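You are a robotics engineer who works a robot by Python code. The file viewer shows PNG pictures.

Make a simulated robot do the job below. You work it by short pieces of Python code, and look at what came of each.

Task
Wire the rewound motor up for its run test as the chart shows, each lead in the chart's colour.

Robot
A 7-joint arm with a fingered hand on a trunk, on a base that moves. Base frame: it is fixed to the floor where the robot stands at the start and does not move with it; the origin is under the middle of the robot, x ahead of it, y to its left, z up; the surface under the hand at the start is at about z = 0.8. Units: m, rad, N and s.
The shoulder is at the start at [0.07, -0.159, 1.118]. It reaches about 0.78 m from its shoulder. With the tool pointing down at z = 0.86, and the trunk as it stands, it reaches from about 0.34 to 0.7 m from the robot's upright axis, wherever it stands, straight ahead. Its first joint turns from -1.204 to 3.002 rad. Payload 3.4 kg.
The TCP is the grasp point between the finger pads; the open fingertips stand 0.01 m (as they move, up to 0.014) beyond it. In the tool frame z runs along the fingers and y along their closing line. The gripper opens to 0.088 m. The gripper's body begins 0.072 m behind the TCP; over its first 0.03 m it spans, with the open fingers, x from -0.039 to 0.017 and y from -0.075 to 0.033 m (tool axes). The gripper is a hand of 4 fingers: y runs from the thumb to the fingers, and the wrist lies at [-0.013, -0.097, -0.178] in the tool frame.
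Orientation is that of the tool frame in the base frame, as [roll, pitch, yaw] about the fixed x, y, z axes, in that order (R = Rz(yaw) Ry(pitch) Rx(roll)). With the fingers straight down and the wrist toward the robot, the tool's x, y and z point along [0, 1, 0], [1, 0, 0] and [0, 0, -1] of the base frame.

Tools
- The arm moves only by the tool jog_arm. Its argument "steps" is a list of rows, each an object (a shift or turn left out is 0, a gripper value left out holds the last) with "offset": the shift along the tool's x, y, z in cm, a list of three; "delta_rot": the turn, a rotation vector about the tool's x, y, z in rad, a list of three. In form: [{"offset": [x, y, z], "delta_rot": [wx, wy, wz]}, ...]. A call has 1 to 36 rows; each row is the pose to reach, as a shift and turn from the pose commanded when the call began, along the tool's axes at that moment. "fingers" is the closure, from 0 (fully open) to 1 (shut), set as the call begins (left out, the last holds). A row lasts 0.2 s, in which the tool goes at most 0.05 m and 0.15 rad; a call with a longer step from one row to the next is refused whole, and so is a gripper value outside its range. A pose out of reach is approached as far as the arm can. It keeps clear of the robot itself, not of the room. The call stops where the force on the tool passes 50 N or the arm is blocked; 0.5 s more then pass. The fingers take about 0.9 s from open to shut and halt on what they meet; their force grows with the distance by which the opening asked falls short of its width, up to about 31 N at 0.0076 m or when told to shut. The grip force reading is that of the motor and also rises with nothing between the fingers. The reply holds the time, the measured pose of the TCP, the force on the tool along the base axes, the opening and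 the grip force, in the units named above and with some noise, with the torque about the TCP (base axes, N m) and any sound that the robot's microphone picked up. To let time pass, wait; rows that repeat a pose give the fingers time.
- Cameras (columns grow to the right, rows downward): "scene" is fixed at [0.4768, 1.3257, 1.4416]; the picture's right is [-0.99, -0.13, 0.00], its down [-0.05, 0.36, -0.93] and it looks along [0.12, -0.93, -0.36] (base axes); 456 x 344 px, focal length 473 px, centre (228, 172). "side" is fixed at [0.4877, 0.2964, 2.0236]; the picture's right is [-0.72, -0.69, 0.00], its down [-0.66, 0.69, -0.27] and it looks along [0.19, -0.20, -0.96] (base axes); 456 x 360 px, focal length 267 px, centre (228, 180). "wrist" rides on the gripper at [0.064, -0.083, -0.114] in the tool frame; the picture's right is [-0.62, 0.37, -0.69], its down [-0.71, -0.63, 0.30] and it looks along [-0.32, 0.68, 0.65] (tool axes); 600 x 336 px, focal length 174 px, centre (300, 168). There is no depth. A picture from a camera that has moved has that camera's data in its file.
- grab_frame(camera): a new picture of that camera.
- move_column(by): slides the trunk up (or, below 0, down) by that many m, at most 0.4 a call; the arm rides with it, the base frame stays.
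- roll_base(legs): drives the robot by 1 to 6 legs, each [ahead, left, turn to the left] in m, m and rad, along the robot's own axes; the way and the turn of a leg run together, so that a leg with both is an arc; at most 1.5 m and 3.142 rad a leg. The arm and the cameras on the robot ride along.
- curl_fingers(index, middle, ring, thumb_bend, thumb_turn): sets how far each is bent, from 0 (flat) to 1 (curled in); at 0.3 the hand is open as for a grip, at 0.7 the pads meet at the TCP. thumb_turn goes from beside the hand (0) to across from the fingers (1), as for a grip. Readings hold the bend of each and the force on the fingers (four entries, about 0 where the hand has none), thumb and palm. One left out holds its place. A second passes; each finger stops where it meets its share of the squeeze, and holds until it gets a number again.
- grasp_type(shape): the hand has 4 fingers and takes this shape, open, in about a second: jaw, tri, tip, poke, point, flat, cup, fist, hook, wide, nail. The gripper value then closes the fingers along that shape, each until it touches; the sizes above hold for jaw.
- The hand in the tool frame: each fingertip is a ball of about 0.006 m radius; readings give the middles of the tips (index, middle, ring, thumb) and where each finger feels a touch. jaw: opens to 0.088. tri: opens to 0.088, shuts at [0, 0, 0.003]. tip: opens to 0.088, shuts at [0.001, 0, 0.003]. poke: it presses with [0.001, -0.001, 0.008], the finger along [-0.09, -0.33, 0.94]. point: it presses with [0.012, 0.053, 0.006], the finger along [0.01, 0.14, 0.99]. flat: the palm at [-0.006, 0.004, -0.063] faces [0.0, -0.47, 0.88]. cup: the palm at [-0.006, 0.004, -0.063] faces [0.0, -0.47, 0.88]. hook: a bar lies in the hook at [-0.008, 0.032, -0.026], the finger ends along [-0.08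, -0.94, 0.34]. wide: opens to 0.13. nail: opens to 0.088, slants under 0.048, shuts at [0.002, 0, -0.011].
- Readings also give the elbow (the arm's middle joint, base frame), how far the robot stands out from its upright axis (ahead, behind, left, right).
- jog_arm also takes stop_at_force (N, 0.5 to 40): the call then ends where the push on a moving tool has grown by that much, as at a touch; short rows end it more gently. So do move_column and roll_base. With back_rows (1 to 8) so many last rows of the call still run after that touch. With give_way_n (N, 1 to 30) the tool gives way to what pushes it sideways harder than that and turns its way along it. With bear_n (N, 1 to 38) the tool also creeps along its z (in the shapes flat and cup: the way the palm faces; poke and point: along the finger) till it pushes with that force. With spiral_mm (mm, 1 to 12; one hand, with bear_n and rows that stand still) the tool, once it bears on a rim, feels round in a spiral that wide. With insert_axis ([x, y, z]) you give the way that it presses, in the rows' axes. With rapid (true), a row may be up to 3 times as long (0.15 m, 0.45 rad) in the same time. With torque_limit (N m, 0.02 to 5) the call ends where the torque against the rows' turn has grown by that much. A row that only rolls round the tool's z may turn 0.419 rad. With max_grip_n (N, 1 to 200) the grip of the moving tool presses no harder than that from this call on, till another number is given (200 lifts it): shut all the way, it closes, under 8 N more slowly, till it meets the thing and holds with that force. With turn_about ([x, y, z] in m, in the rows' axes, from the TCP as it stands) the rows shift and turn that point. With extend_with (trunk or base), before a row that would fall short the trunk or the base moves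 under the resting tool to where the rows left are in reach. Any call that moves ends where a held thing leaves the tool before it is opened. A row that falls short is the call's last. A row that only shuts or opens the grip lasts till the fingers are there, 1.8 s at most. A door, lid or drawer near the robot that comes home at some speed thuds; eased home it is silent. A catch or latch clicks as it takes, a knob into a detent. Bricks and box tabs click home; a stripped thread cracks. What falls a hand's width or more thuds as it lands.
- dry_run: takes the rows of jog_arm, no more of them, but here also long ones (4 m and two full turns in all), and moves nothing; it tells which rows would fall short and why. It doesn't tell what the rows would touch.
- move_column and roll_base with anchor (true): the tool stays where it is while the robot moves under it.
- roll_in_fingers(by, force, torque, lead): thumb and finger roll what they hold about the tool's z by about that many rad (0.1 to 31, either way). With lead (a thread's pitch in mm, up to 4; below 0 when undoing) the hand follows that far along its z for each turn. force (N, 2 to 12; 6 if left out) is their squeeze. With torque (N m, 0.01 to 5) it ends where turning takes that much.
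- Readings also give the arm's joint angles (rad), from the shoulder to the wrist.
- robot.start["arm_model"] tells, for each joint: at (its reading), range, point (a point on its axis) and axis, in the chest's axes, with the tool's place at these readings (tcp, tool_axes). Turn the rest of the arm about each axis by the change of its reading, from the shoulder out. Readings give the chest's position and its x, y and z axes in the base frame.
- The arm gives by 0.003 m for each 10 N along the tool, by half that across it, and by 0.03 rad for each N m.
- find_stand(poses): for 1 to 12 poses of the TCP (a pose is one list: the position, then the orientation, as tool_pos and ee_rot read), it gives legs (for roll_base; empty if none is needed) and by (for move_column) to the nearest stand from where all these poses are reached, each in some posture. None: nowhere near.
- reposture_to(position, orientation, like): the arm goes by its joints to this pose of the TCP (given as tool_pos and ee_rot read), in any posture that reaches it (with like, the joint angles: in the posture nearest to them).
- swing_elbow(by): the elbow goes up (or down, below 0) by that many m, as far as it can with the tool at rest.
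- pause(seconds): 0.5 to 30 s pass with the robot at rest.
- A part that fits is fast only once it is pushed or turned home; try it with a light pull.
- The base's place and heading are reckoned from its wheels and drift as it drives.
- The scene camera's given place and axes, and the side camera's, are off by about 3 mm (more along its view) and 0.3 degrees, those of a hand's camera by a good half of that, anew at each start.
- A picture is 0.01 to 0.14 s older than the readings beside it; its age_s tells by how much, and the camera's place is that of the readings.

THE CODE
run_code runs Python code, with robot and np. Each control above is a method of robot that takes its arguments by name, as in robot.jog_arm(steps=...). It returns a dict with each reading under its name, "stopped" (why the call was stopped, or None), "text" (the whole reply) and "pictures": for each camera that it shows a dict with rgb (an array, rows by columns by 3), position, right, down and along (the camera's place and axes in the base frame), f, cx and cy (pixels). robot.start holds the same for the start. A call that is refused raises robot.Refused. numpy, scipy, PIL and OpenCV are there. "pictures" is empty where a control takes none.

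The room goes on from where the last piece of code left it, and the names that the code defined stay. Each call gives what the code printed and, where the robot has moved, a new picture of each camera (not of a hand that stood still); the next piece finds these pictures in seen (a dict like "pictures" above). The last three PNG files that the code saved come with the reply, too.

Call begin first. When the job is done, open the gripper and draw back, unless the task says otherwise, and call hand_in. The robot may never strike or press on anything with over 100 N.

Request:
begin()

```text
The code runs in /workdir/runs/start0.
t: 0.0
tool_pos: [0.4189, -0.4314, 1.2029]
ee_rot: [-3.141, -0.002, 1.57]
contact_force: [-0.1, 0.5, -0.3]
moment: [-0.03, 0.02, -0.04]
opening: 0.0877
gripper_force: 0.1
shape: jaw
bend: [0.3, 0.3, 0.3, 0.3, 0.97]
finger forces: [0.0, 0.0, 0.0, 0.0, 0.1, 0.0]
fingertips: [[0.0039, 0.049, 0.0012], [-0.0093, 0.0504, 0.0032], [-0.0232, 0.0498, 0.0], [-0.0002, -0.0496, 0.0009]]
joint angles: [2.96, 0.119, -0.888, 1.473, 0.625, -1.094, -1.066]
elbow: [0.1368, -0.2127, 1.3873]
trunk travel left (down, up): [-0.741, 0.099]
robot x, y, heading: [0.0003, 0.0019, 0.001]
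stands out: [0.483, 0.225, 0.222, 0.494]
chest position: [0.0015, -0.0009, 1.1174]
chest axes: [[1.0, 0.0, -0.0002], [0.0, 1.0, 0.0014], [0.0002, -0.0014, 1.0]]
at 0 s; pictures: scene, wrist, side
```

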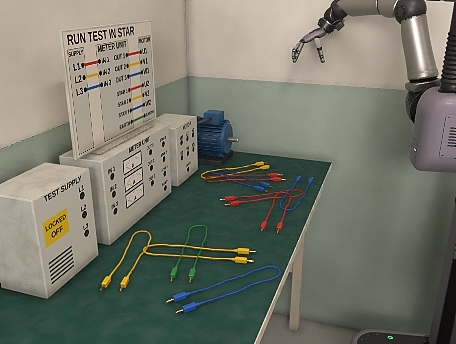

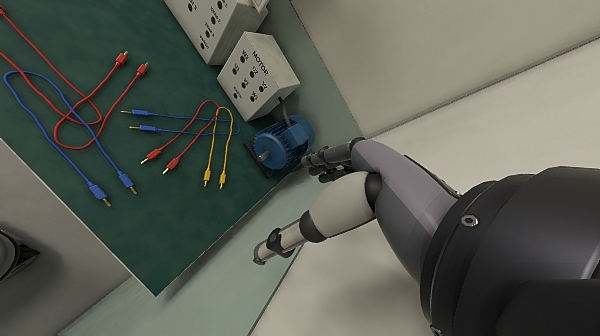

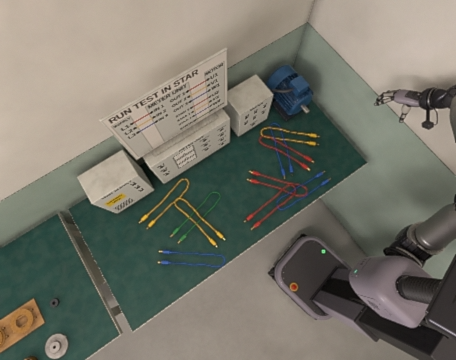

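```python
from PIL import Image
import os, json
print(os.getcwd(), os.listdir('.'))
print(robot.start.keys())
print(robot.start['arm_model'])
for k,p in robot.start['pictures'].items():
    print(k,{a:b for a,b in p.items() if a!='rgb'})
    im=Image.fromarray(p['rgb']); im.resize((im.width*3,im.height*3),Image.LANCZOS).save(f'{k}_big.png')
```

```text
/workdir/runs/start0 ['now.json', '.link', '.new', '.mark', '.shown', 'printed.txt', 'pics']
dict_keys(['stopped', 'text', 't', 'tool_pos', 'ee_rot', 'contact_force', 'moment', 'opening', 'gripper_force', 'shape', 'bend', 'finger forces', 'fingertips', 'joint angles', 'elbow', 'trunk travel left (down, up)', 'robot x, y, heading', 'stands out', 'chest position', 'chest axes', 'pictures', 'arm_model'])
{'at': [2.96043, 0.11886, -0.88785, 1.47288, 0.62483, -1.0945, -1.06657], 'range': [[-1.15192, 2.96706], [-0.40143, 2.56563], [-2.56563, 2.56563], [0.03491, 2.51327], [-2.86234, 2.86234], [-2.00713, 2.00713], [-3.00197, 3.00197]], 'point': [[0.0698, -0.0906, 0.0004], [0.0698, -0.1572, 0.0005], [0.0848, -0.1671, 0.0825], [0.1371, -0.212, 0.268], [0.1983, -0.286, 0.2864], [0.3213, -0.4407, 0.2652], [0.3544, -0.4408, 0.2213]], 'axis': [[0.0, -1.0, 0.0014], [0.9837, -0.0003, -0.1799], [0.1787, -0.1172, 0.9769], [0.7765, 0.6265, -0.0669], [0.6188, -0.7783, -0.1064], [-0.6993, -0.4841, -0.526], [0.6018, -0.0015, -0.7986]], 'slides': [False, False, False, False, False, False, False], 'tcp': [0.4182, -0.4284, 0.0874], 'tool_axes': [[0.0, 1.0, -0.0019], [1.0, 0.0, 0.0], [0.0, -0.0019, -1.0]]}
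scene {'position': array([0.4768, 1.3257, 1.4416]), 'right': array([-0.9918, -0.1279,  0.    ]), 'down': array([-0.046 ,  0.3566, -0.9331]), 'along': array([ 0.1193, -0.9255, -0.3596]), 'f': 472.6, 'cx': 228.0, 'cy': 172.0, 'age_s': 0.041}
wrist {'position': array([ 0.3354, -0.3664,  1.3184]), 'right': array([ 0.368 , -0.6206,  0.6924]), 'down': array([-0.631 , -0.7136, -0.3044]), 'along': array([ 0.683 , -0.3248, -0.6542]), 'f': 174.0, 'cx': 300.0, 'cy': 168.0, 'age_s': 0.038}
side {'position': array([0.4877, 0.2964, 2.0236]), 'right': array([-0.7228, -0.6911,  0.    ]), 'down': array([-0.6645,  0.695 , -0.2746]), 'along': array([ 0.1898, -0.1985, -0.9615]), 'f': 267.2, 'cx': 228.0, 'cy': 180.0, 'age_s': 0.051}
at 0 s; pictures: scene_big.png, wrist_big.png, side_big.png
```

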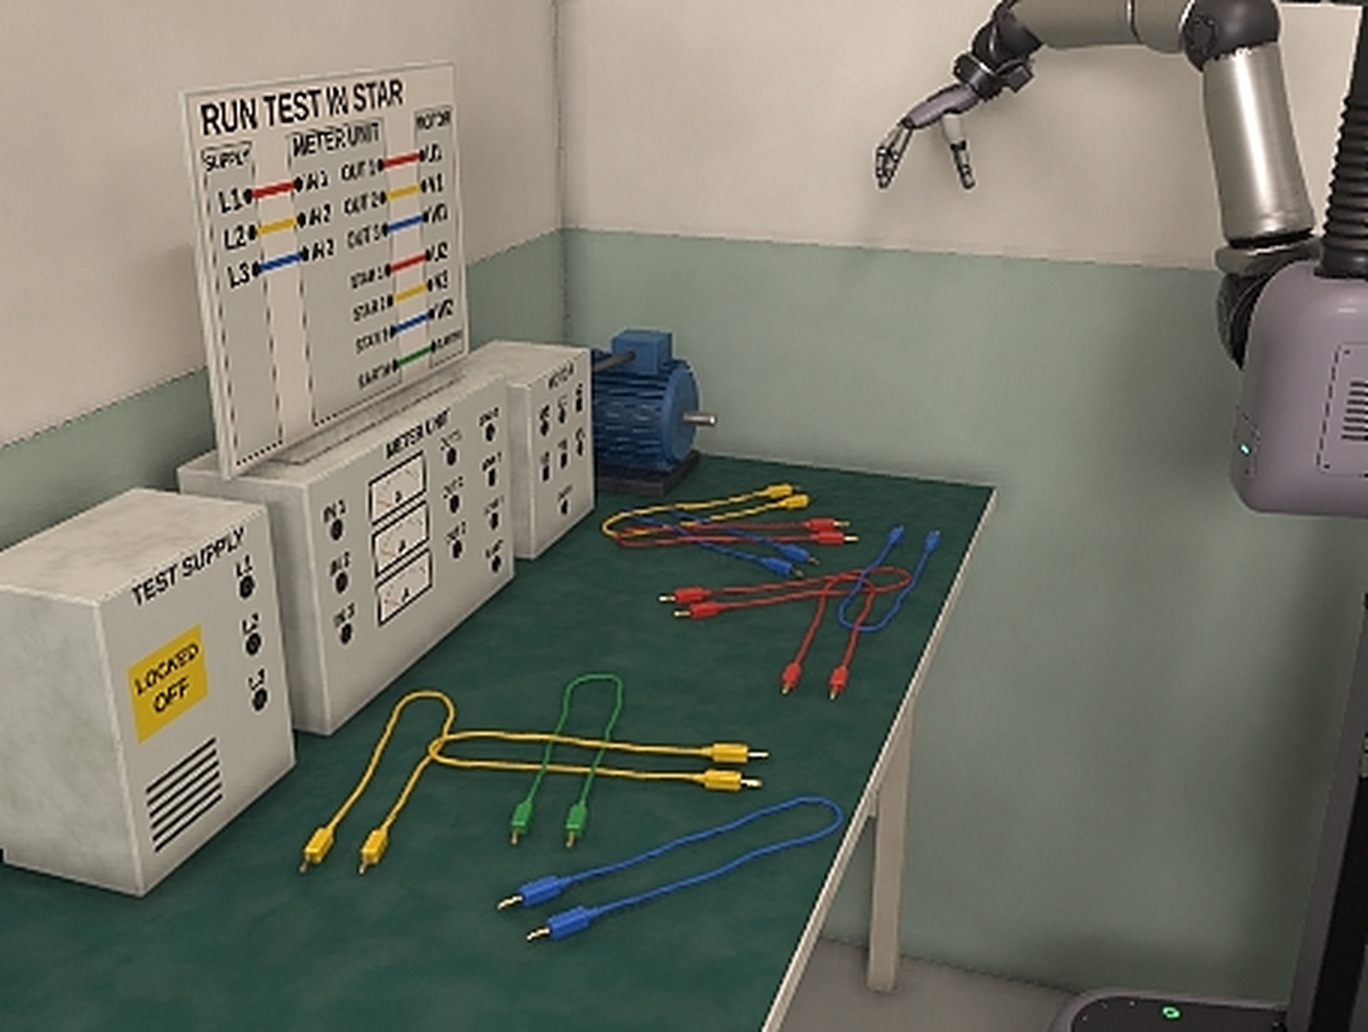

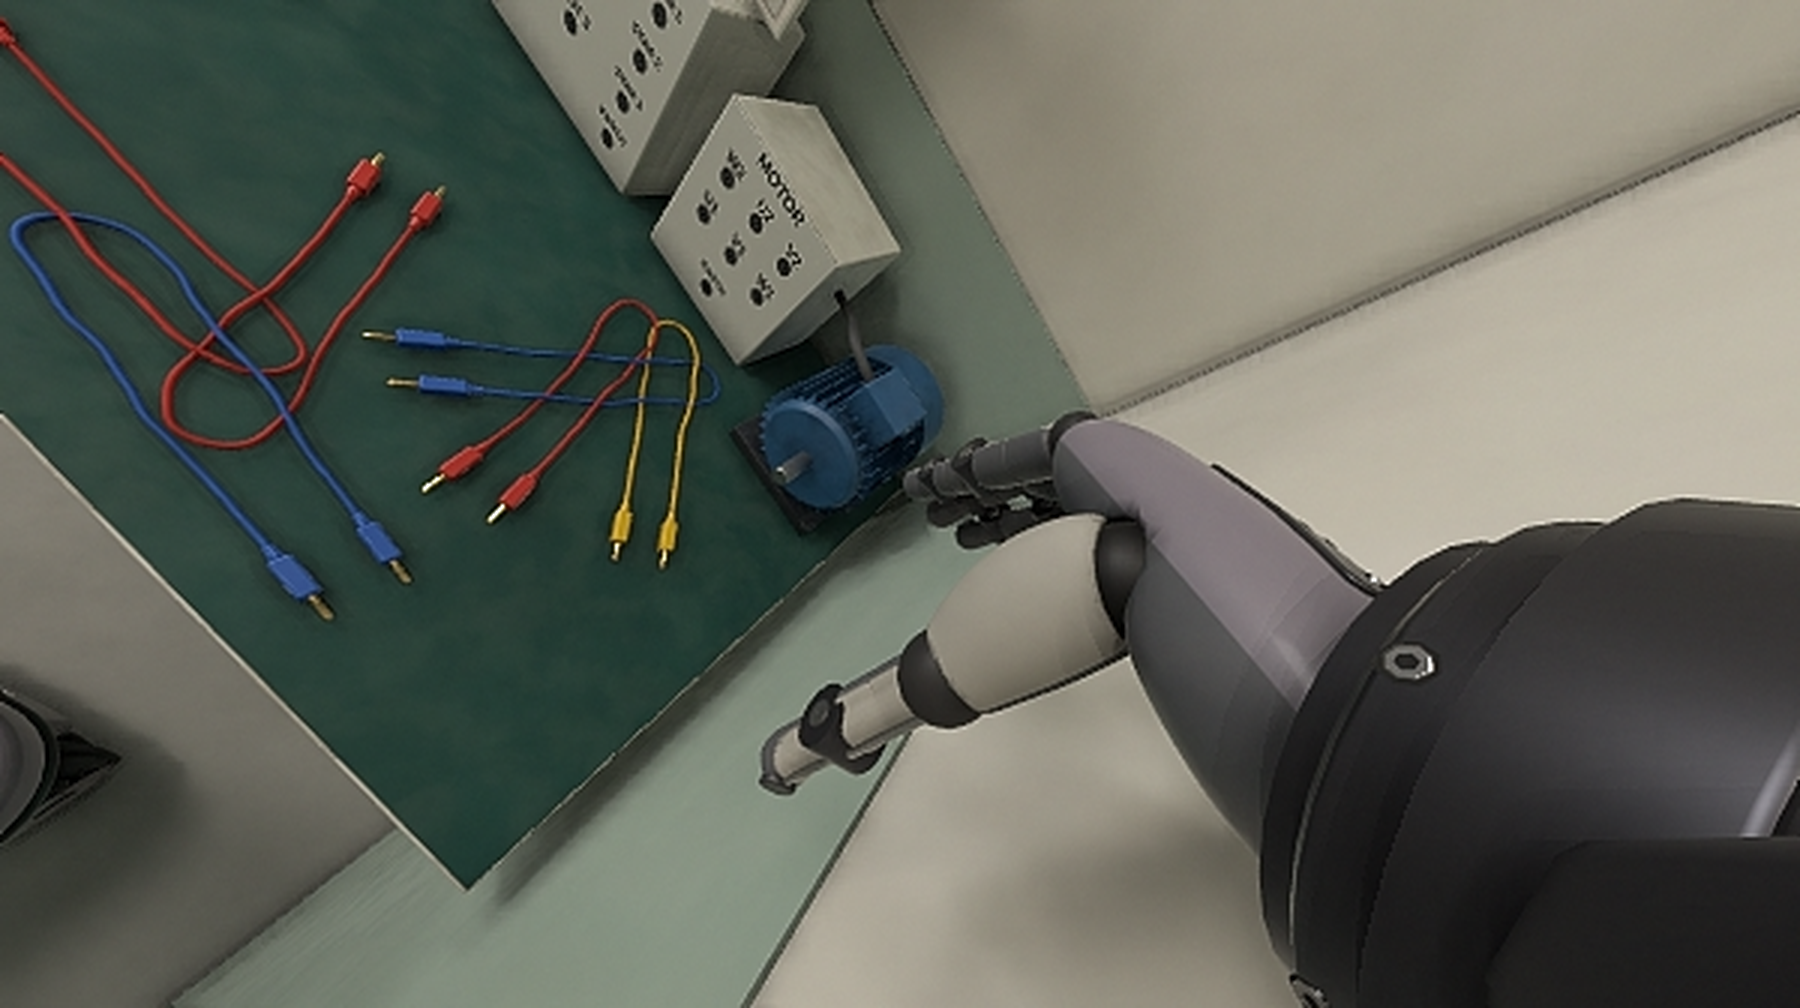

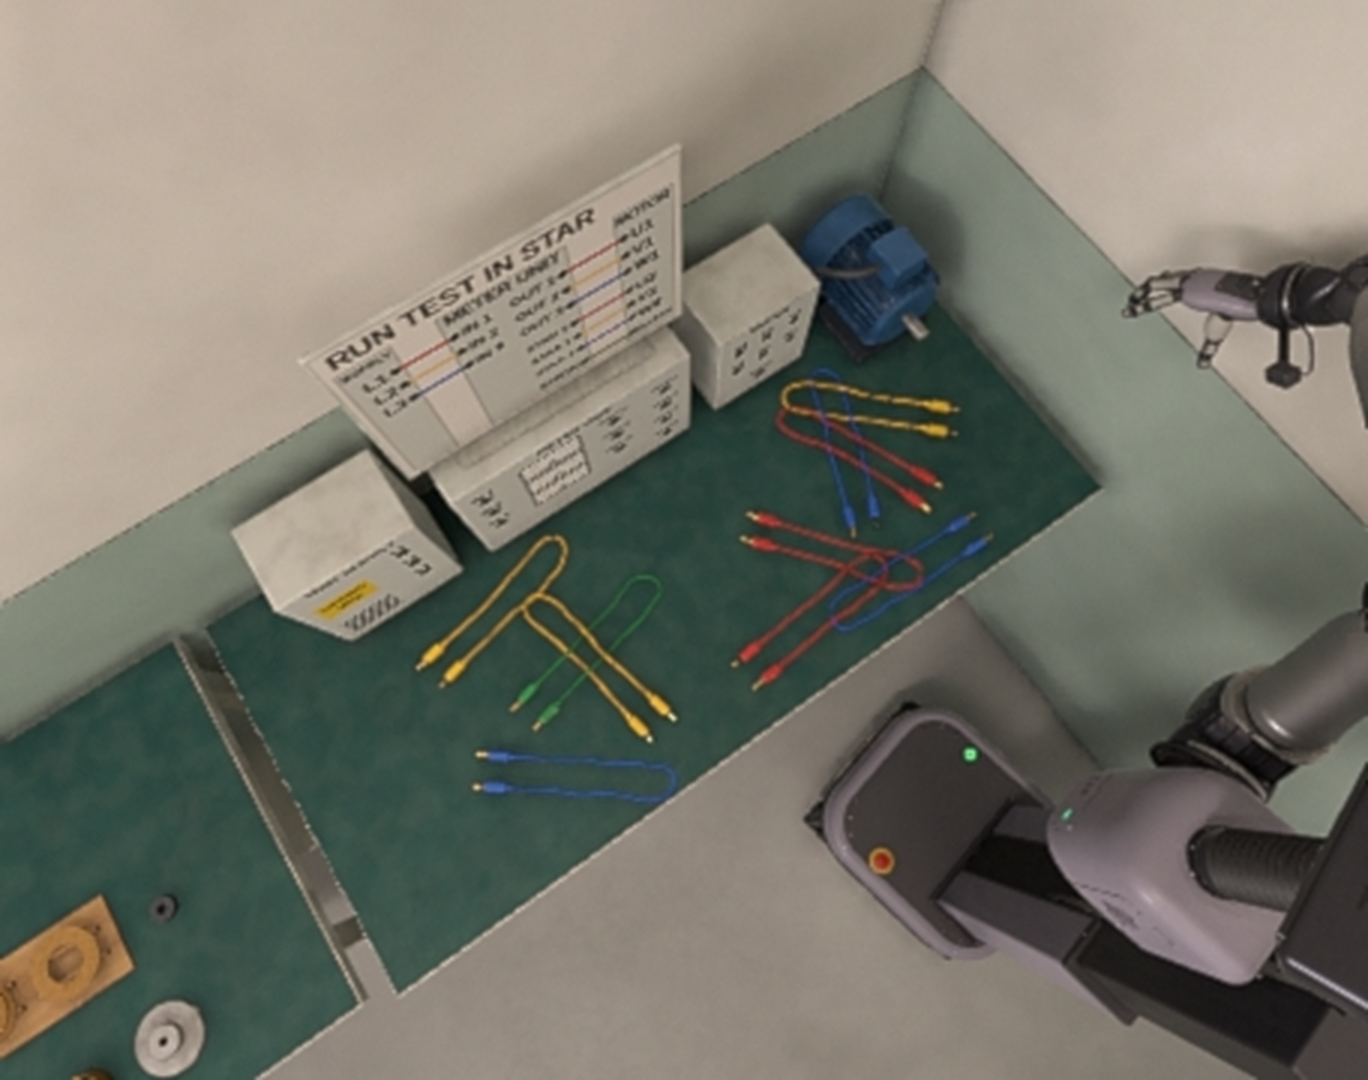

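```python
import time, cv2
from scipy.spatial.transform import Rotation as Rot
np.set_printoptions(precision=4,suppress=True,linewidth=150)
def ray(p,u,v):
    d=np.array(p['along'])+np.array(p['right'])*(u-p['cx'])/p['f']+np.array(p['down'])*(v-p['cy'])/p['f']
    return np.array(p['position']),d/np.linalg.norm(d)
def onz(p,u,v,z=0.8):
    o,d=ray(p,u,v); return o+d*(z-o[2])/d[2]
def proj(p,X):
    X=np.asarray(X,float)-np.array(p['position'])
    z=X@np.array(p['along'])
    return np.stack([p['cx']+p['f']*(X@np.array(p['right']))/z,p['cy']+p['f']*(X@np.array(p['down']))/z],-1)
def tri(obs):
    A=np.zeros((3,3));b=np.zeros(3);rs=[]
    for p,u,v in obs:
        o,d=ray(p,u,v);M=np.eye(3)-np.outer(d,d);A+=M;b+=M@o;rs.append((M,o))
    X=np.linalg.solve(A,b)
    return X,[np.linalg.norm(M@(X-o)) for M,o in rs]
def planeview(p,O,ex,ey,W,H,res):
    # image col -> ex, row -> ey ; O is the top left
    c,r=np.meshgrid(np.arange(W),np.arange(H))
    X=np.array(O)[None,None]+c[...,None]*res*np.array(ex)+r[...,None]*res*np.array(ey)
    uv=proj(p,X).astype(np.float32)
    z=(X-np.array(p['position']))@np.array(p['along'])
    uv[z<0.01]=-100
    return cv2.remap(p['rgb'],uv[...,0],uv[...,1],cv2.INTER_CUBIC)
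P0=robot.start['pictures']
for k in ['scene','side','wrist']:
    im=planeview(P0[k],[1.2,0.9,0.805],[0,-1,0],[-1,0,0],1500,1000,0.001)
    im=np.ascontiguousarray(im)
    for y in np.arange(-0.6,0.91,0.1):
        c=int(round((0.9-y)*1000)); cv2.line(im,(c,0),(c,1000),(255,255,255),1); cv2.putText(im,f'{y:.1f}',(c+2,15),0,0.5,(255,255,0))
    for x in np.arange(0.2,1.21,0.1):
        r=int(round((1.2-x)*1000)); cv2.line(im,(0,r),(1500,r),(255,255,255),1); cv2.putText(im,f'{x:.1f}',(2,r-2),0,0.5,(255,255,0))
    Image.fromarray(im).save(f'top_{k}.png')
S,D,Wr=P0['scene'],P0['side'],P0['wrist']
print(tri([(S,997/3,488/3),(D,1102/3,488/3),(Wr,468/3,889/3)]))
print(tri([(S,532/3,560/3),(D,716/3,408/3),(Wr,652/3,236/3)]))
print(tri([(S,140/3,897/3),(D,354/3,640/3)]))
print(tri([(S,331/3,735/3),(D,492/3,549/3)]))
```

```text
(array([ 0.2985, -0.4874,  0.7978]), [np.float64(0.007971374932835775), np.float64(0.002290037445557332), np.float64(0.005749200687863461)])
(array([ 0.8481, -0.1573,  0.804 ]), [np.float64(0.0030295597025624802), np.float64(0.0006396967577920673), np.float64(0.003581979030777205)])
(array([0.9854, 0.5087, 0.8024]), [np.float64(0.0015879496299523856), np.float64(0.0015879496299524953)])
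(array([0.9342, 0.2641, 0.8045]), [np.float64(0.0026916077549223923), np.float64(0.002691607754922135)])
at 0 s; pictures: top_scene.png, top_side.png, top_wrist.png
```

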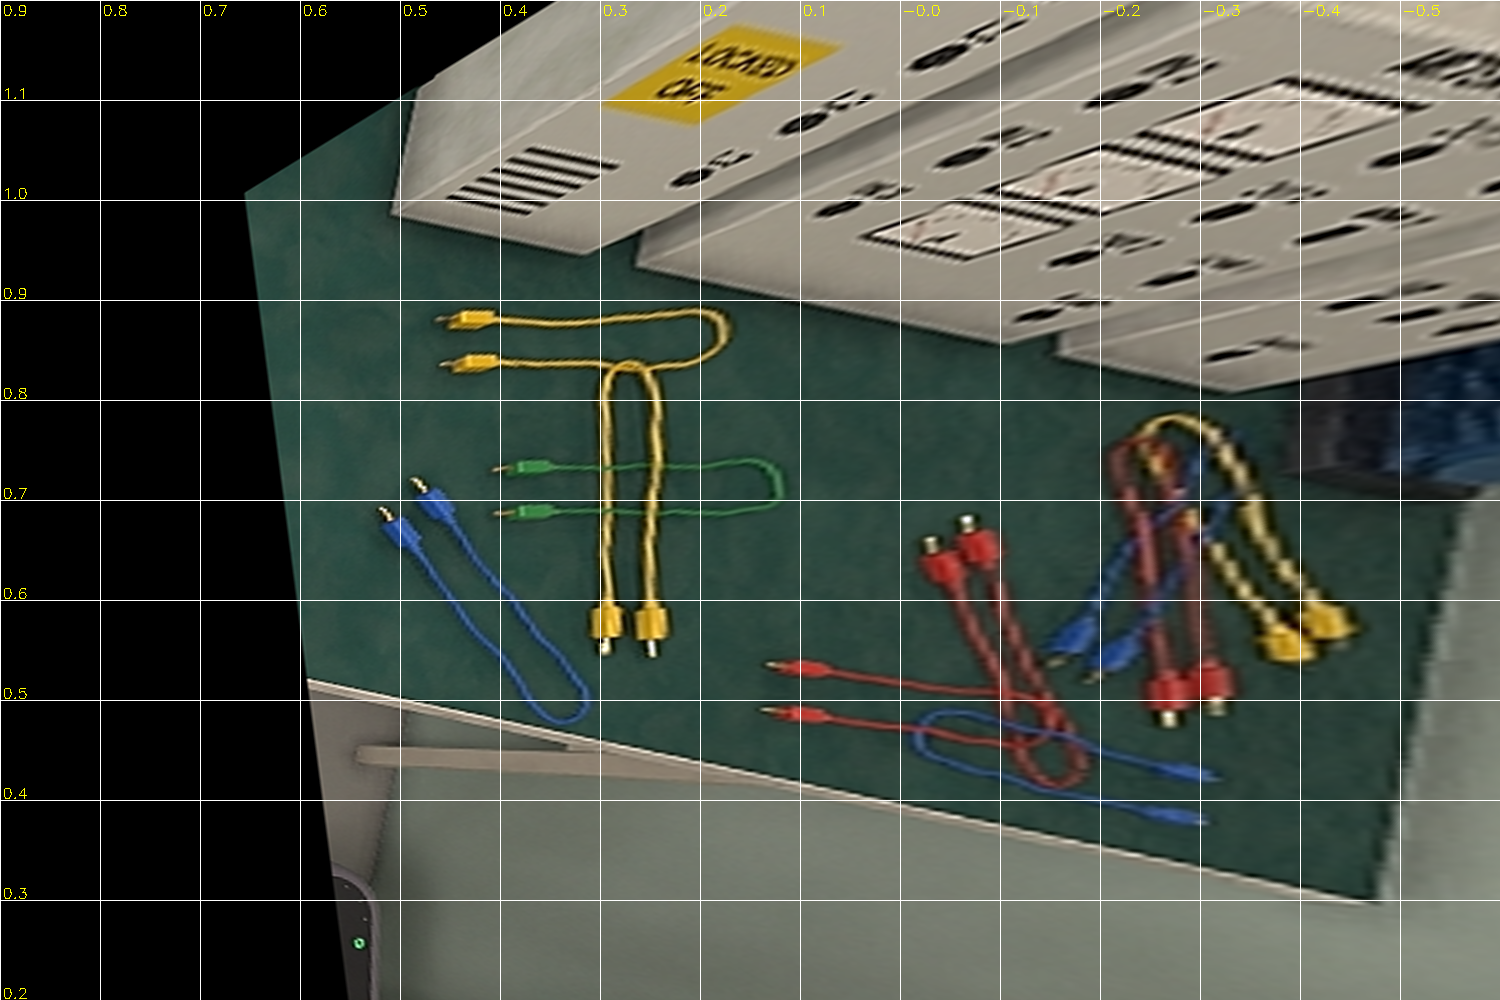

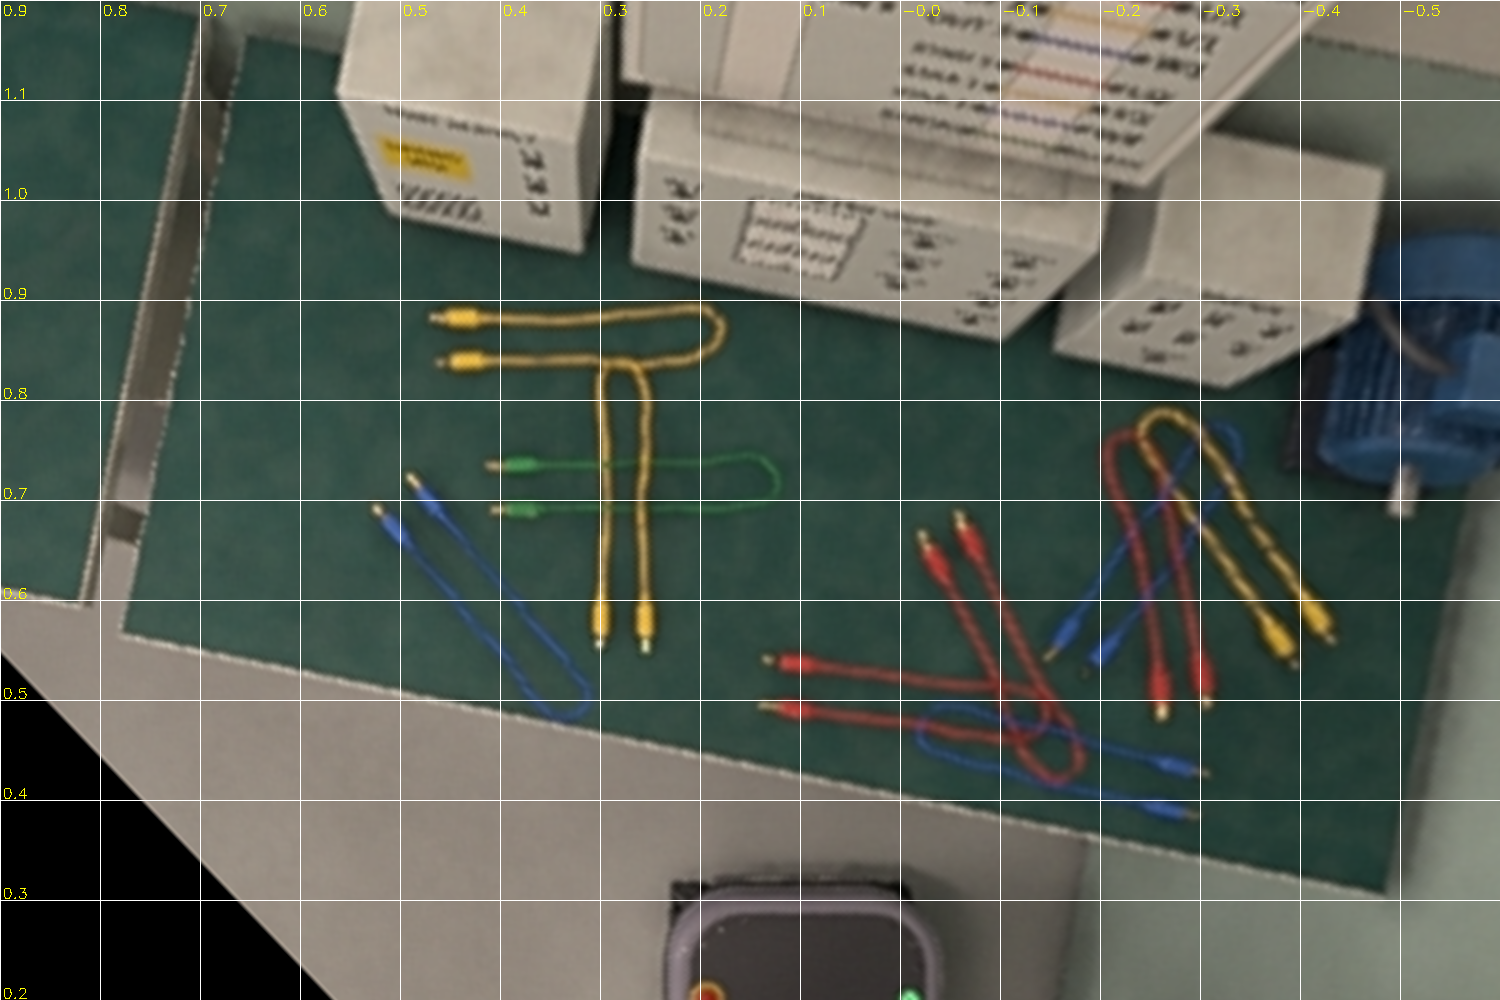

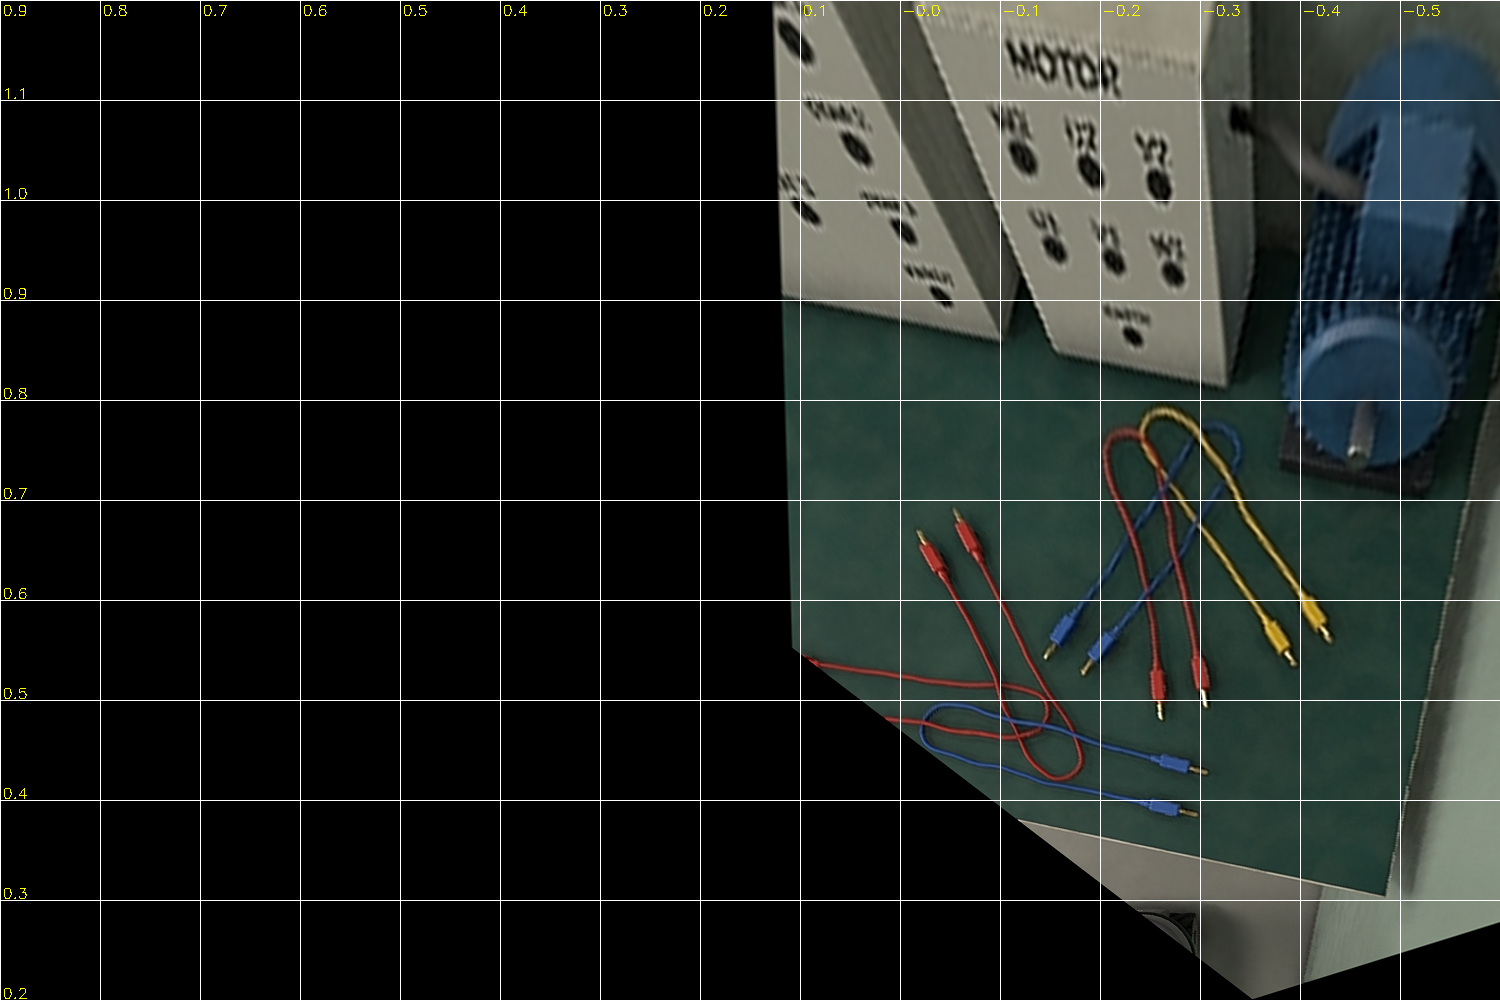

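```python
ang=np.radians(-11.64)
EA=np.array([np.cos(ang),np.sin(ang),0]);EB=np.array([-np.sin(ang),np.cos(ang),0]);EZ=np.array([0,0,1.])
RB=np.stack([EA,EB,EZ],1)
def B2W(p): return RB@np.asarray(p,float)
def W2B(p): return RB.T@np.asarray(p,float)
ims=[]
for k in ['scene','wrist']:
    im=np.ascontiguousarray(planeview(P0[k],B2W([0.862,0.75,1.06]),-EB,-EZ,1400,420,1/1500))
    for b in np.arange(-0.15,0.76,0.05):
        c=int(round((0.75-b)*1500)); cv2.line(im,(c,0),(c,12),(255,0,0),1); cv2.putText(im,f'{b:.2f}',(c+2,15),0,0.4,(255,0,0))
    for z in np.arange(0.8,1.06,0.05):
        r=int(round((1.06-z)*1500)); cv2.line(im,(0,r),(12,r),(255,0,0),1); cv2.putText(im,f'{z:.2f}',(2,r-2),0,0.4,(255,0,0))
    ims.append(im)
Image.fromarray(np.vstack(ims)).save('face.png')
# robot body
for nm,(u,v,u2,v2) in {'led':(1244,448,1067,815),'baseled':(1143,1012,970,754)}.items():
    print(nm,tri([(S,u/3,v/3),(D,u2/3,v2/3)]))
for y in (0.1,0,-0.1):
  for (u,v) in [(1235,480),(1260,512),(1310,600),(1290,980)]:
    o,d=ray(S,u/3,v/3); print(y,(u,v),o+d*(y-o[1])/d[1])
print('chart',tri([(S,182/3,90/3),(D,300/3,360/3)]),tri([(S,453/3,62/3),(D,680/3,145/3)]),tri([(S,228/3,478/3),(D,415/3,478/3)]))
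print('wall',tri([(S,562/3,228/3),(D,923/3,67/3)]))
print('leg',onz(S,882/3,990/3,0))
```

```text
led (array([0.1241, 0.0228, 1.0281]), [np.float64(0.0018547538655142688), np.float64(0.0018547538655141996)])
baseled (array([ 0.0799, -0.1512,  0.2407]), [np.float64(0.014840994213196745), np.float64(0.014840994213196798)])
0.1 (1235, 480) [0.1468 0.1    1.0233]
0.1 (1260, 512) [0.1217 0.1    0.9944]
0.1 (1310, 600) [0.0669 0.1    0.9124]
0.1 (1290, 980) [0.023  0.1    0.4977]
0 (1235, 480) [0.1199 0.     0.9892]
0 (1260, 512) [0.0927 0.     0.958 ]
0 (1310, 600) [ 0.0334 -0.      0.8692]
0 (1290, 980) [-0.014   0.      0.4206]
-0.1 (1235, 480) [ 0.093 -0.1    0.955]
-0.1 (1260, 512) [ 0.0637 -0.1     0.9215]
-0.1 (1310, 600) [ 0.    -0.1    0.826]
-0.1 (1290, 980) [-0.051  -0.1     0.3436]
chart (array([0.9921, 0.2785, 1.3585]), [np.float64(0.00177617454053627), np.float64(0.001776174540536259)]) (array([ 0.9048, -0.1381,  1.3556]), [np.float64(0.003489765280298721), np.float64(0.0034897652802987314)]) (array([0.9914, 0.2757, 1.048 ]), [np.float64(0.00165621607630753), np.float64(0.0016562160763075207)])
wall (array([ 0.9061, -0.6408,  1.1035]), [np.float64(0.0030152562629615696), np.float64(0.003015256262961469)])
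leg [ 0.4026 -0.4435  0.    ]
at 0 s; pictures: face.png
```

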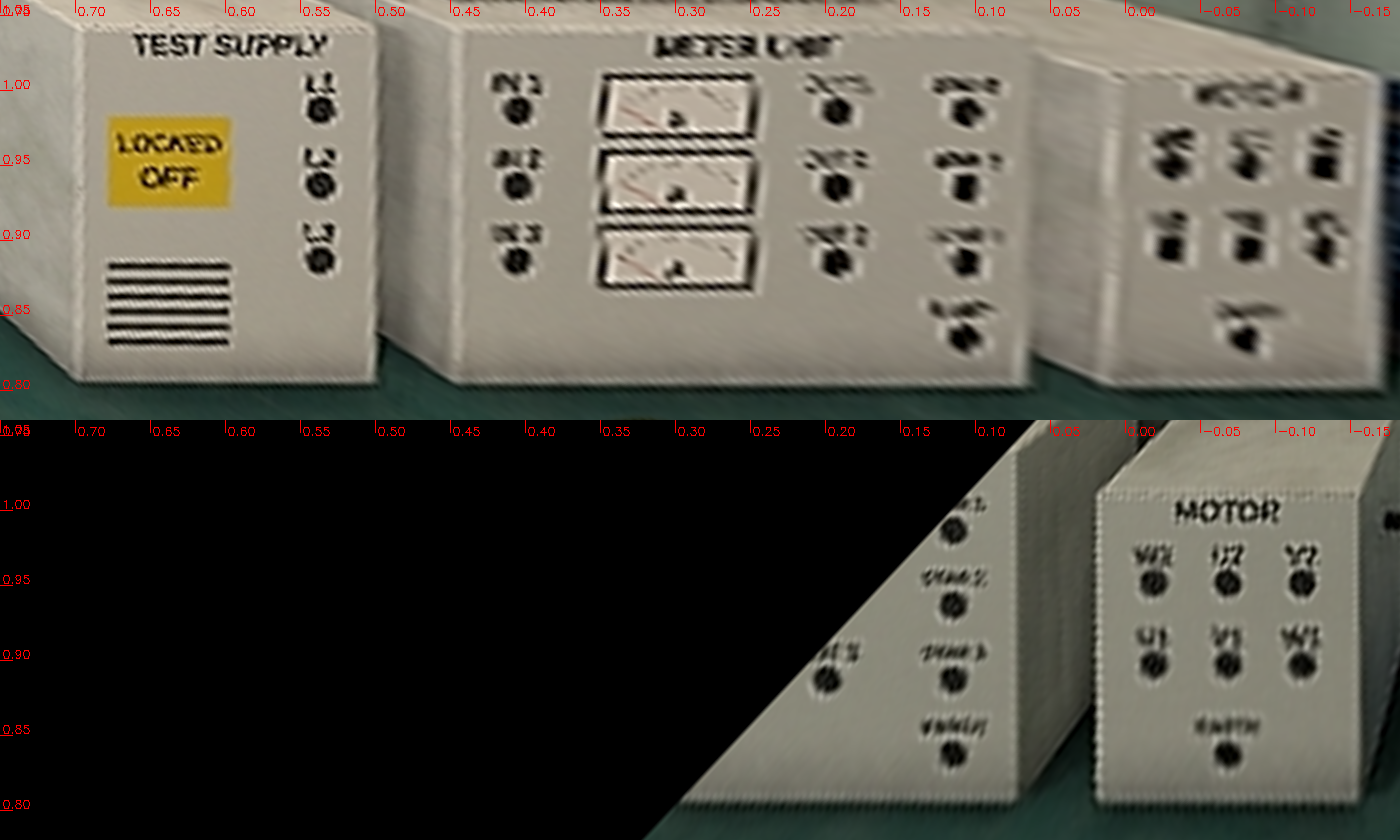

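```python
lib = r'''
from scipy.optimize import least_squares
AM=robot.start['arm_model']
Q0=np.array(AM['at']);QR=np.array(AM['range']);AP=np.array(AM['point']);AX=np.array(AM['axis']);AX/=np.linalg.norm(AX,axis=1)[:,None]
TCP0=np.array(AM['tcp']);RT0=Rot.from_matrix(np.array(AM['tool_axes']).T).as_matrix()
def rodr(a,t):
    K=np.array([[0,-a[2],a[1]],[a[2],0,-a[0]],[-a[1],a[0],0]]);return np.eye(3)+np.sin(t)*K+(1-np.cos(t))*K@K
def fk(q,full=False):
    R=np.eye(3);t=np.zeros(3);pts=[];axs=[]
    for i in range(7):
        pts.append(R@AP[i]+t);axs.append(R@AX[i])
        Ri=rodr(AX[i],q[i]-Q0[i]);t=R@(AP[i]-Ri@AP[i])+t;R=R@Ri
    if full: return R@TCP0+t,R@RT0,np.array(pts),np.array(axs)
    return R@TCP0+t,R@RT0
def rv(R): return Rot.from_matrix(R).as_rotvec()
def ik(p,R,q,it=60,m=0.05,center=0.0):
    q=np.array(q,float)
    for k in range(it):
        pp,RR,pts,axs=fk(q,True)
        e=np.r_[p-pp,0.25*rv(R@RR.T)]
        if np.linalg.norm(e)<2e-4 and (center==0 or k>it//2): break
        J=np.vstack([np.cross(axs,pp-pts).T,0.25*axs.T])
        w=np.ones(7)
        for rep in range(3):
            Jw=J*w;Ji=Jw.T@np.linalg.inv(Jw@Jw.T+4e-4*np.eye(6));dq=Ji@e
            if center and k<it//2+1:
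                g=-((q-QR.mean(1))/((QR[:,1]-QR[:,0])/2))**3*center
                dq+=w*(g-Ji@(Jw@g))
            bad=((q+dq<QR[:,0]+m)|(q+dq>QR[:,1]-m))&(w>0)&((q<=QR[:,0]+m+1e-6)|(q>=QR[:,1]-m-1e-6))
            if not bad.any(): break
            w[bad]=0
        n=np.abs(dq).max()
        if n>0.4: dq*=0.4/n
        q=np.clip(q+dq,QR[:,0]+m,QR[:,1]-m)
    pp,RR=fk(q)
    return q,np.linalg.norm(np.r_[p-pp,0.25*rv(R@RR.T)])
def Rz(t): return rodr([0,0,1.],t)
ST={'r':robot.start}
def upd(r):
    if 'tool_pos' in r: ST['r']=r
    return r
def pos(): return np.array(ST['r']['tool_pos'])
def rot(): return Rot.from_euler('xyz',ST['r']['ee_rot']).as_matrix()
def eul(R): return [float(x) for x in Rot.from_matrix(R).as_euler('xyz')]
def brief(r=None):
    r=r or ST['r']
    print('t',r['t'],'B',W2B(r['tool_pos']),'F',W2B(r['contact_force']).round(1),'open',r['opening'],'gf',r['gripper_force'],'q',np.round(r['joint angles'],2),'stop',r['stopped'])
    for l in r['text'].split('\n'):
        if any(w in l.lower() for w in ['sound','short','heard','click','thud','note','felt','slip']): print('   !',l[:300])
def mkrows(way,step=0.03,astep=0.1,p0=None,R0=None):
    p0=pos() if p0 is None else p0;R0=rot() if R0 is None else R0
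    rows=[];pa,Ra=p0,R0
    for p,R in way:
        p=np.asarray(p,float);R=Ra if R is None else R
        w=rv(Ra.T@R);n=max(1,int(np.ceil(max(np.linalg.norm(p-pa)/step,np.linalg.norm(w)/astep))))
        for i in range(1,n+1):
            rows.append((pa+(p-pa)*i/n,Ra@Rot.from_rotvec(w*i/n).as_matrix()))
        pa,Ra=p,R
    return rows
def rel(rows,p0,R0):
    return [{'offset':[float(x) for x in R0.T@(p-p0)*100],'delta_rot':[float(x) for x in rv(R0.T@R)]} for p,R in rows]
def go(way,step=0.03,astep=0.1,hold=0,**kw):
    rows=mkrows(way,step,astep);rows+=[rows[-1]]*hold
    p0,R0=pos(),rot()
    while rows:
        ch,rows=rows[:36],rows[36:]
        r=upd(robot.jog_arm(steps=rel(ch,p0,R0),**kw))
        if r['stopped']: break
        p0,R0=ch[-1]
    return r
def dry(way):
    rows=mkrows(way,0.08,0.3)
    return robot.dry_run(steps=rel(rows[:36],pos(),rot()))['text']
def grip(f,n=2,**kw):
    return upd(robot.jog_arm(steps=[{'offset':[0,0,0]}]*n,fingers=f,**kw))
def snap(c='wrist'): return robot.grab_frame(camera=c)['pictures'][c]
def save(a,name,s=1):
    im=Image.fromarray(np.ascontiguousarray(a))
    if s!=1: im=im.resize((int(im.width*s),int(im.height*s)),Image.LANCZOS)
    im.save(name)
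'''
open('lib1.py','w').write(lib);exec(lib)
print(fk(Q0))
ims=[]
for s in ['tri','tip','nail']:
    r=upd(robot.grasp_type(shape=s));print(s,r['fingertips'],r['bend'],r['opening'])
    a=snap()['rgb'][100:336,180:480]
    r=grip(0.6,4);print(s,r['fingertips'],r['bend'],r['opening'])
    b=snap()['rgb'][100:336,180:480]
    r=grip(0.8,4);print(s,r['fingertips'],r['bend'],r['opening'])
    ims.append(np.hstack([a,b,snap()['rgb'][100:336,180:480]]))
print(r['text'])
save(np.vstack(ims),'shapes.png',1.5)
```

```text
(array([ 0.4182, -0.4284,  0.0874]), array([[ 0.    ,  1.    ,  0.    ],
       [ 1.    ,  0.    , -0.0019],
       [-0.0019,  0.    , -1.    ]]))
tri [[0.0067, 0.0483, 0.0017], [-0.0065, 0.0493, 0.0034], [-0.0212, -0.006, -0.0429], [-0.0002, -0.0496, 0.0009]] [0.31, 0.3, 0.93, 0.3, 0.97] 0.0863
tri [[0.007, 0.023, 0.0032], [-0.0073, 0.0229, 0.0033], [-0.0202, -0.0069, -0.0469], [-0.0006, -0.0238, 0.0023]] [0.55, 0.54, 0.95, 0.55, 1.0] 0.0337
tri [[0.0063, 0.0155, 0.0036], [-0.0061, 0.0144, 0.0034], [-0.02, -0.0054, -0.0461], [-0.0001, -0.015, 0.002]] [0.61, 0.62, 0.95, 0.63, 1.0] 0.0161
tip [[0.0015, 0.0481, 0.0022], [-0.0075, -0.002, -0.0369], [-0.02, -0.0054, -0.0461], [0.0, -0.049, 0.0026]] [0.31, 0.91, 0.95, 0.33, 0.98] 0.0816
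tip [[-0.001, 0.0243, 0.0038], [-0.0073, -0.0027, -0.0385], [-0.02, -0.0054, -0.0461], [-0.0009, -0.0238, 0.0022]] [0.53, 0.93, 0.95, 0.55, 1.0] 0.0332
tip [[0.0001, 0.014, 0.0029], [-0.0073, -0.0027, -0.0385], [-0.0212, -0.0062, -0.0462], [0.0, -0.0158, 0.0023]] [0.62, 0.93, 0.95, 0.62, 1.0] 0.0175
nail [[0.0002, 0.0496, 0.0026], [-0.0073, -0.0027, -0.0385], [-0.0212, -0.0062, -0.0462], [0.0004, -0.0496, 0.0013]] [0.31, 0.93, 0.95, 0.35, 0.98] 0.077
nail [[0.0011, 0.0239, -0.0115], [-0.0071, -0.0028, -0.0397], [-0.0209, -0.0064, -0.046], [0.0012, -0.025, -0.0124]] [0.63, 0.93, 0.95, 0.42, 1.0] 0.0359
nail [[0.0014, 0.0151, -0.0106], [-0.0071, -0.0028, -0.0397], [-0.0209, -0.0064, -0.046], [0.0024, -0.0147, -0.0114]] [0.72, 0.93, 0.95, 0.5, 1.0] 0.0169
t: 14.2
tool_pos: [0.4195, -0.4306, 1.204]
ee_rot: [-3.141, -0.002, 1.57]
contact_force: [0.0, -0.3, -0.4]
mean force: [-0.16, -0.02, -0.1]
moment: [-0.02, 0.0, -0.03]
opening: 0.0169
gripper_force: 0.1
shape: nail
bend: [0.72, 0.93, 0.95, 0.5, 1.0]
finger forces: [0.1, 0.0, 0.0, 0.1, 0.0, 0.0]
fingertips: [[0.0014, 0.0151, -0.0106], [-0.0071, -0.0028, -0.0397], [-0.0209, -0.0064, -0.046], [0.0024, -0.0147, -0.0114]]
joint angles: [2.962, 0.115, -0.887, 1.475, 0.625, -1.096, -1.063]
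elbow: [0.1345, -0.2129, 1.3877]
joints allow a turn about the tool's z of: [1.047, -1.222]
trunk travel left (down, up): [-0.741, 0.099]
robot x, y, heading: [0.0003, 0.0019, 0.001]
stands out: [0.469, 0.225, 0.222, 0.493]
chest position: [0.0015, -0.0009, 1.1174]
chest axes: [[1.0, 0.0, -0.0002], [0.0, 1.0, 0.0014], [0.0002, -0.0014, 1.0]]
at 14 s; pictures: scene, wrist, side, shapes.png
```

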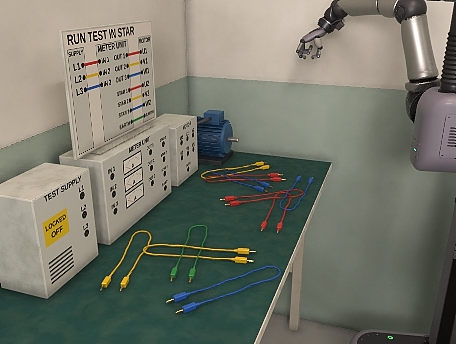

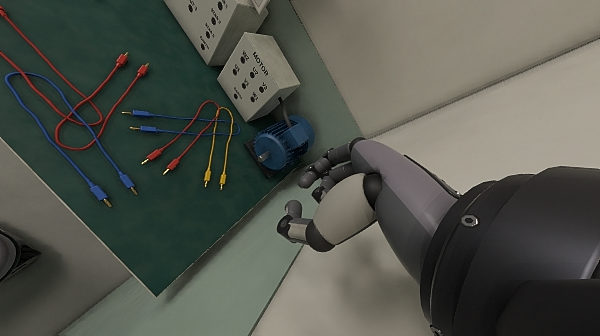

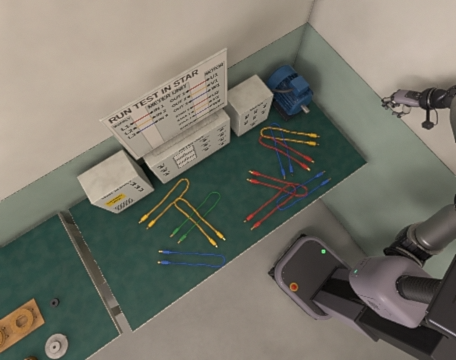

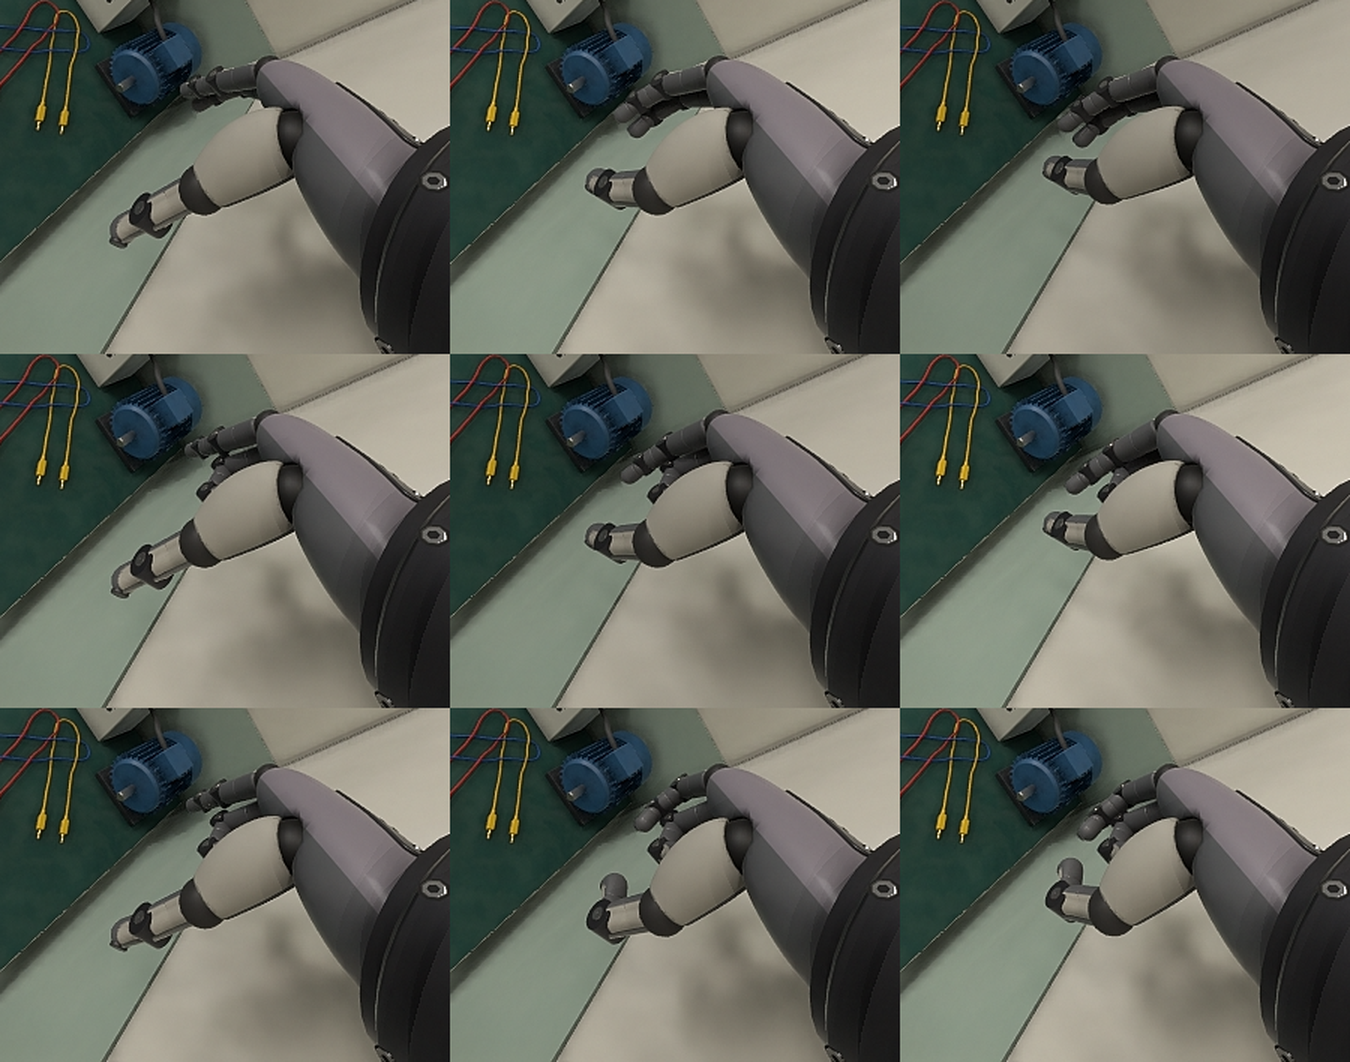

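```python
lib2=r'''
def plugR(psi,th=40,rho=0):
    # psi: heading of pin in degrees in the bench frame; returns tool rotation in the base frame
    t=np.radians(th);x=np.array([np.cos(t),0,np.sin(t)]);z=np.array([np.sin(t),0,-np.cos(t)])
    R=np.stack([x,np.cross(z,x),z],1)
    return RB@Rz(np.radians(psi))@rodr([1.,0,0],np.radians(rho))@R
rng=np.random.default_rng(0)
def sols(p,R,n=12):
    out=[]
    for i in range(n):
        q,e=ik(p,R,rng.uniform(QR[:,0],QR[:,1]),it=50,center=0.3)
        if e<1e-3: out.append(q)
    return out
def marg(q): return np.minimum(q-QR[:,0],QR[:,1]-q).min()
def tochest(pW,RW,stand):
    a,b,h,zc=stand
    Rc=RB@Rz(np.radians(h));return Rc.T@(pW-B2W([a,b,zc])),Rc.T@RW
'''
open('lib2.py','w').write(lib2);exec(lib2)
t0=time.time()
for h in (0,-30,30):
  for db in (-0.15,0.05,0.25):
    for rho in (0,35):
        st=(0.25,0.1+db,h,1.15)
        p,R=tochest(B2W([0.845,0.1,0.9]),plugR(0,40,rho),st)
        s=sols(p,R,8)
        if s:
            q=max(s,key=marg);print(h,db,rho,len(s),q.round(2),round(marg(q),2),fk(q,True)[2][3].round(2))
        else: print(h,db,rho,None)
print(time.time()-t0)
```

```text
0 -0.15 0 None
0 -0.15 35 2 [ 1.59 -0.13  1.21  1.11  1.17  1.25  0.24] 0.27 [ 0.34 -0.09 -0.  ]
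0 0.05 0 6 [1.83 0.06 0.8  1.45 1.19 1.44 0.15] 0.46 [ 0.35 -0.15  0.05]
0 0.05 35 5 [1.75 0.5  1.05 1.67 1.07 1.1  0.24] 0.84 [ 0.33 -0.27  0.03]
0 0.25 0 3 [1.98 0.55 0.56 1.7  0.92 1.19 0.09] 0.81 [ 0.31 -0.29  0.08]
0 0.25 35 7 [ 1.63  1.06  1.21  1.7   1.02  0.96 -0.26] 0.81 [ 0.23 -0.39  0.  ]
-30 -0.15 0 None
-30 -0.15 35 None
-30 0.05 0 None
-30 0.05 35 None
-30 0.25 0 3 [ 1.51  0.03  1.23  1.2   0.69  1.31 -0.39] 0.43 [ 0.35 -0.14 -0.03]
-30 0.25 35 6 [ 1.53  0.23  1.33  1.21  1.17  0.93 -0.49] 0.63 [ 0.35 -0.19 -0.02]
30 -0.15 0 4 [1.84 0.1  0.64 1.26 1.53 1.51 0.25] 0.49 [ 0.35 -0.17  0.05]
30 -0.15 35 2 [1.91 0.53 0.8  1.65 1.25 1.15 0.6 ] 0.86 [ 0.31 -0.28  0.07]
30 0.05 0 4 [2.2  0.39 0.15 1.88 1.35 1.15 0.48] 0.63 [ 0.3  -0.26  0.13]
30 0.05 35 6 [1.52 1.38 1.32 2.04 0.84 1.3  0.21] 0.48 [ 0.15 -0.43 -0.01]
30 0.25 0 7 [ 1.12  1.66  1.58  2.    0.52  1.46 -0.18] 0.52 [ 0.07 -0.44 -0.  ]
30 0.25 35 7 [ 1.76  1.93  1.14  1.93  0.94  1.01 -0.41] 0.58 [ 0.   -0.43 -0.02]
4.355982780456543
at 14 s; pictures: none, as the robot has not moved
```

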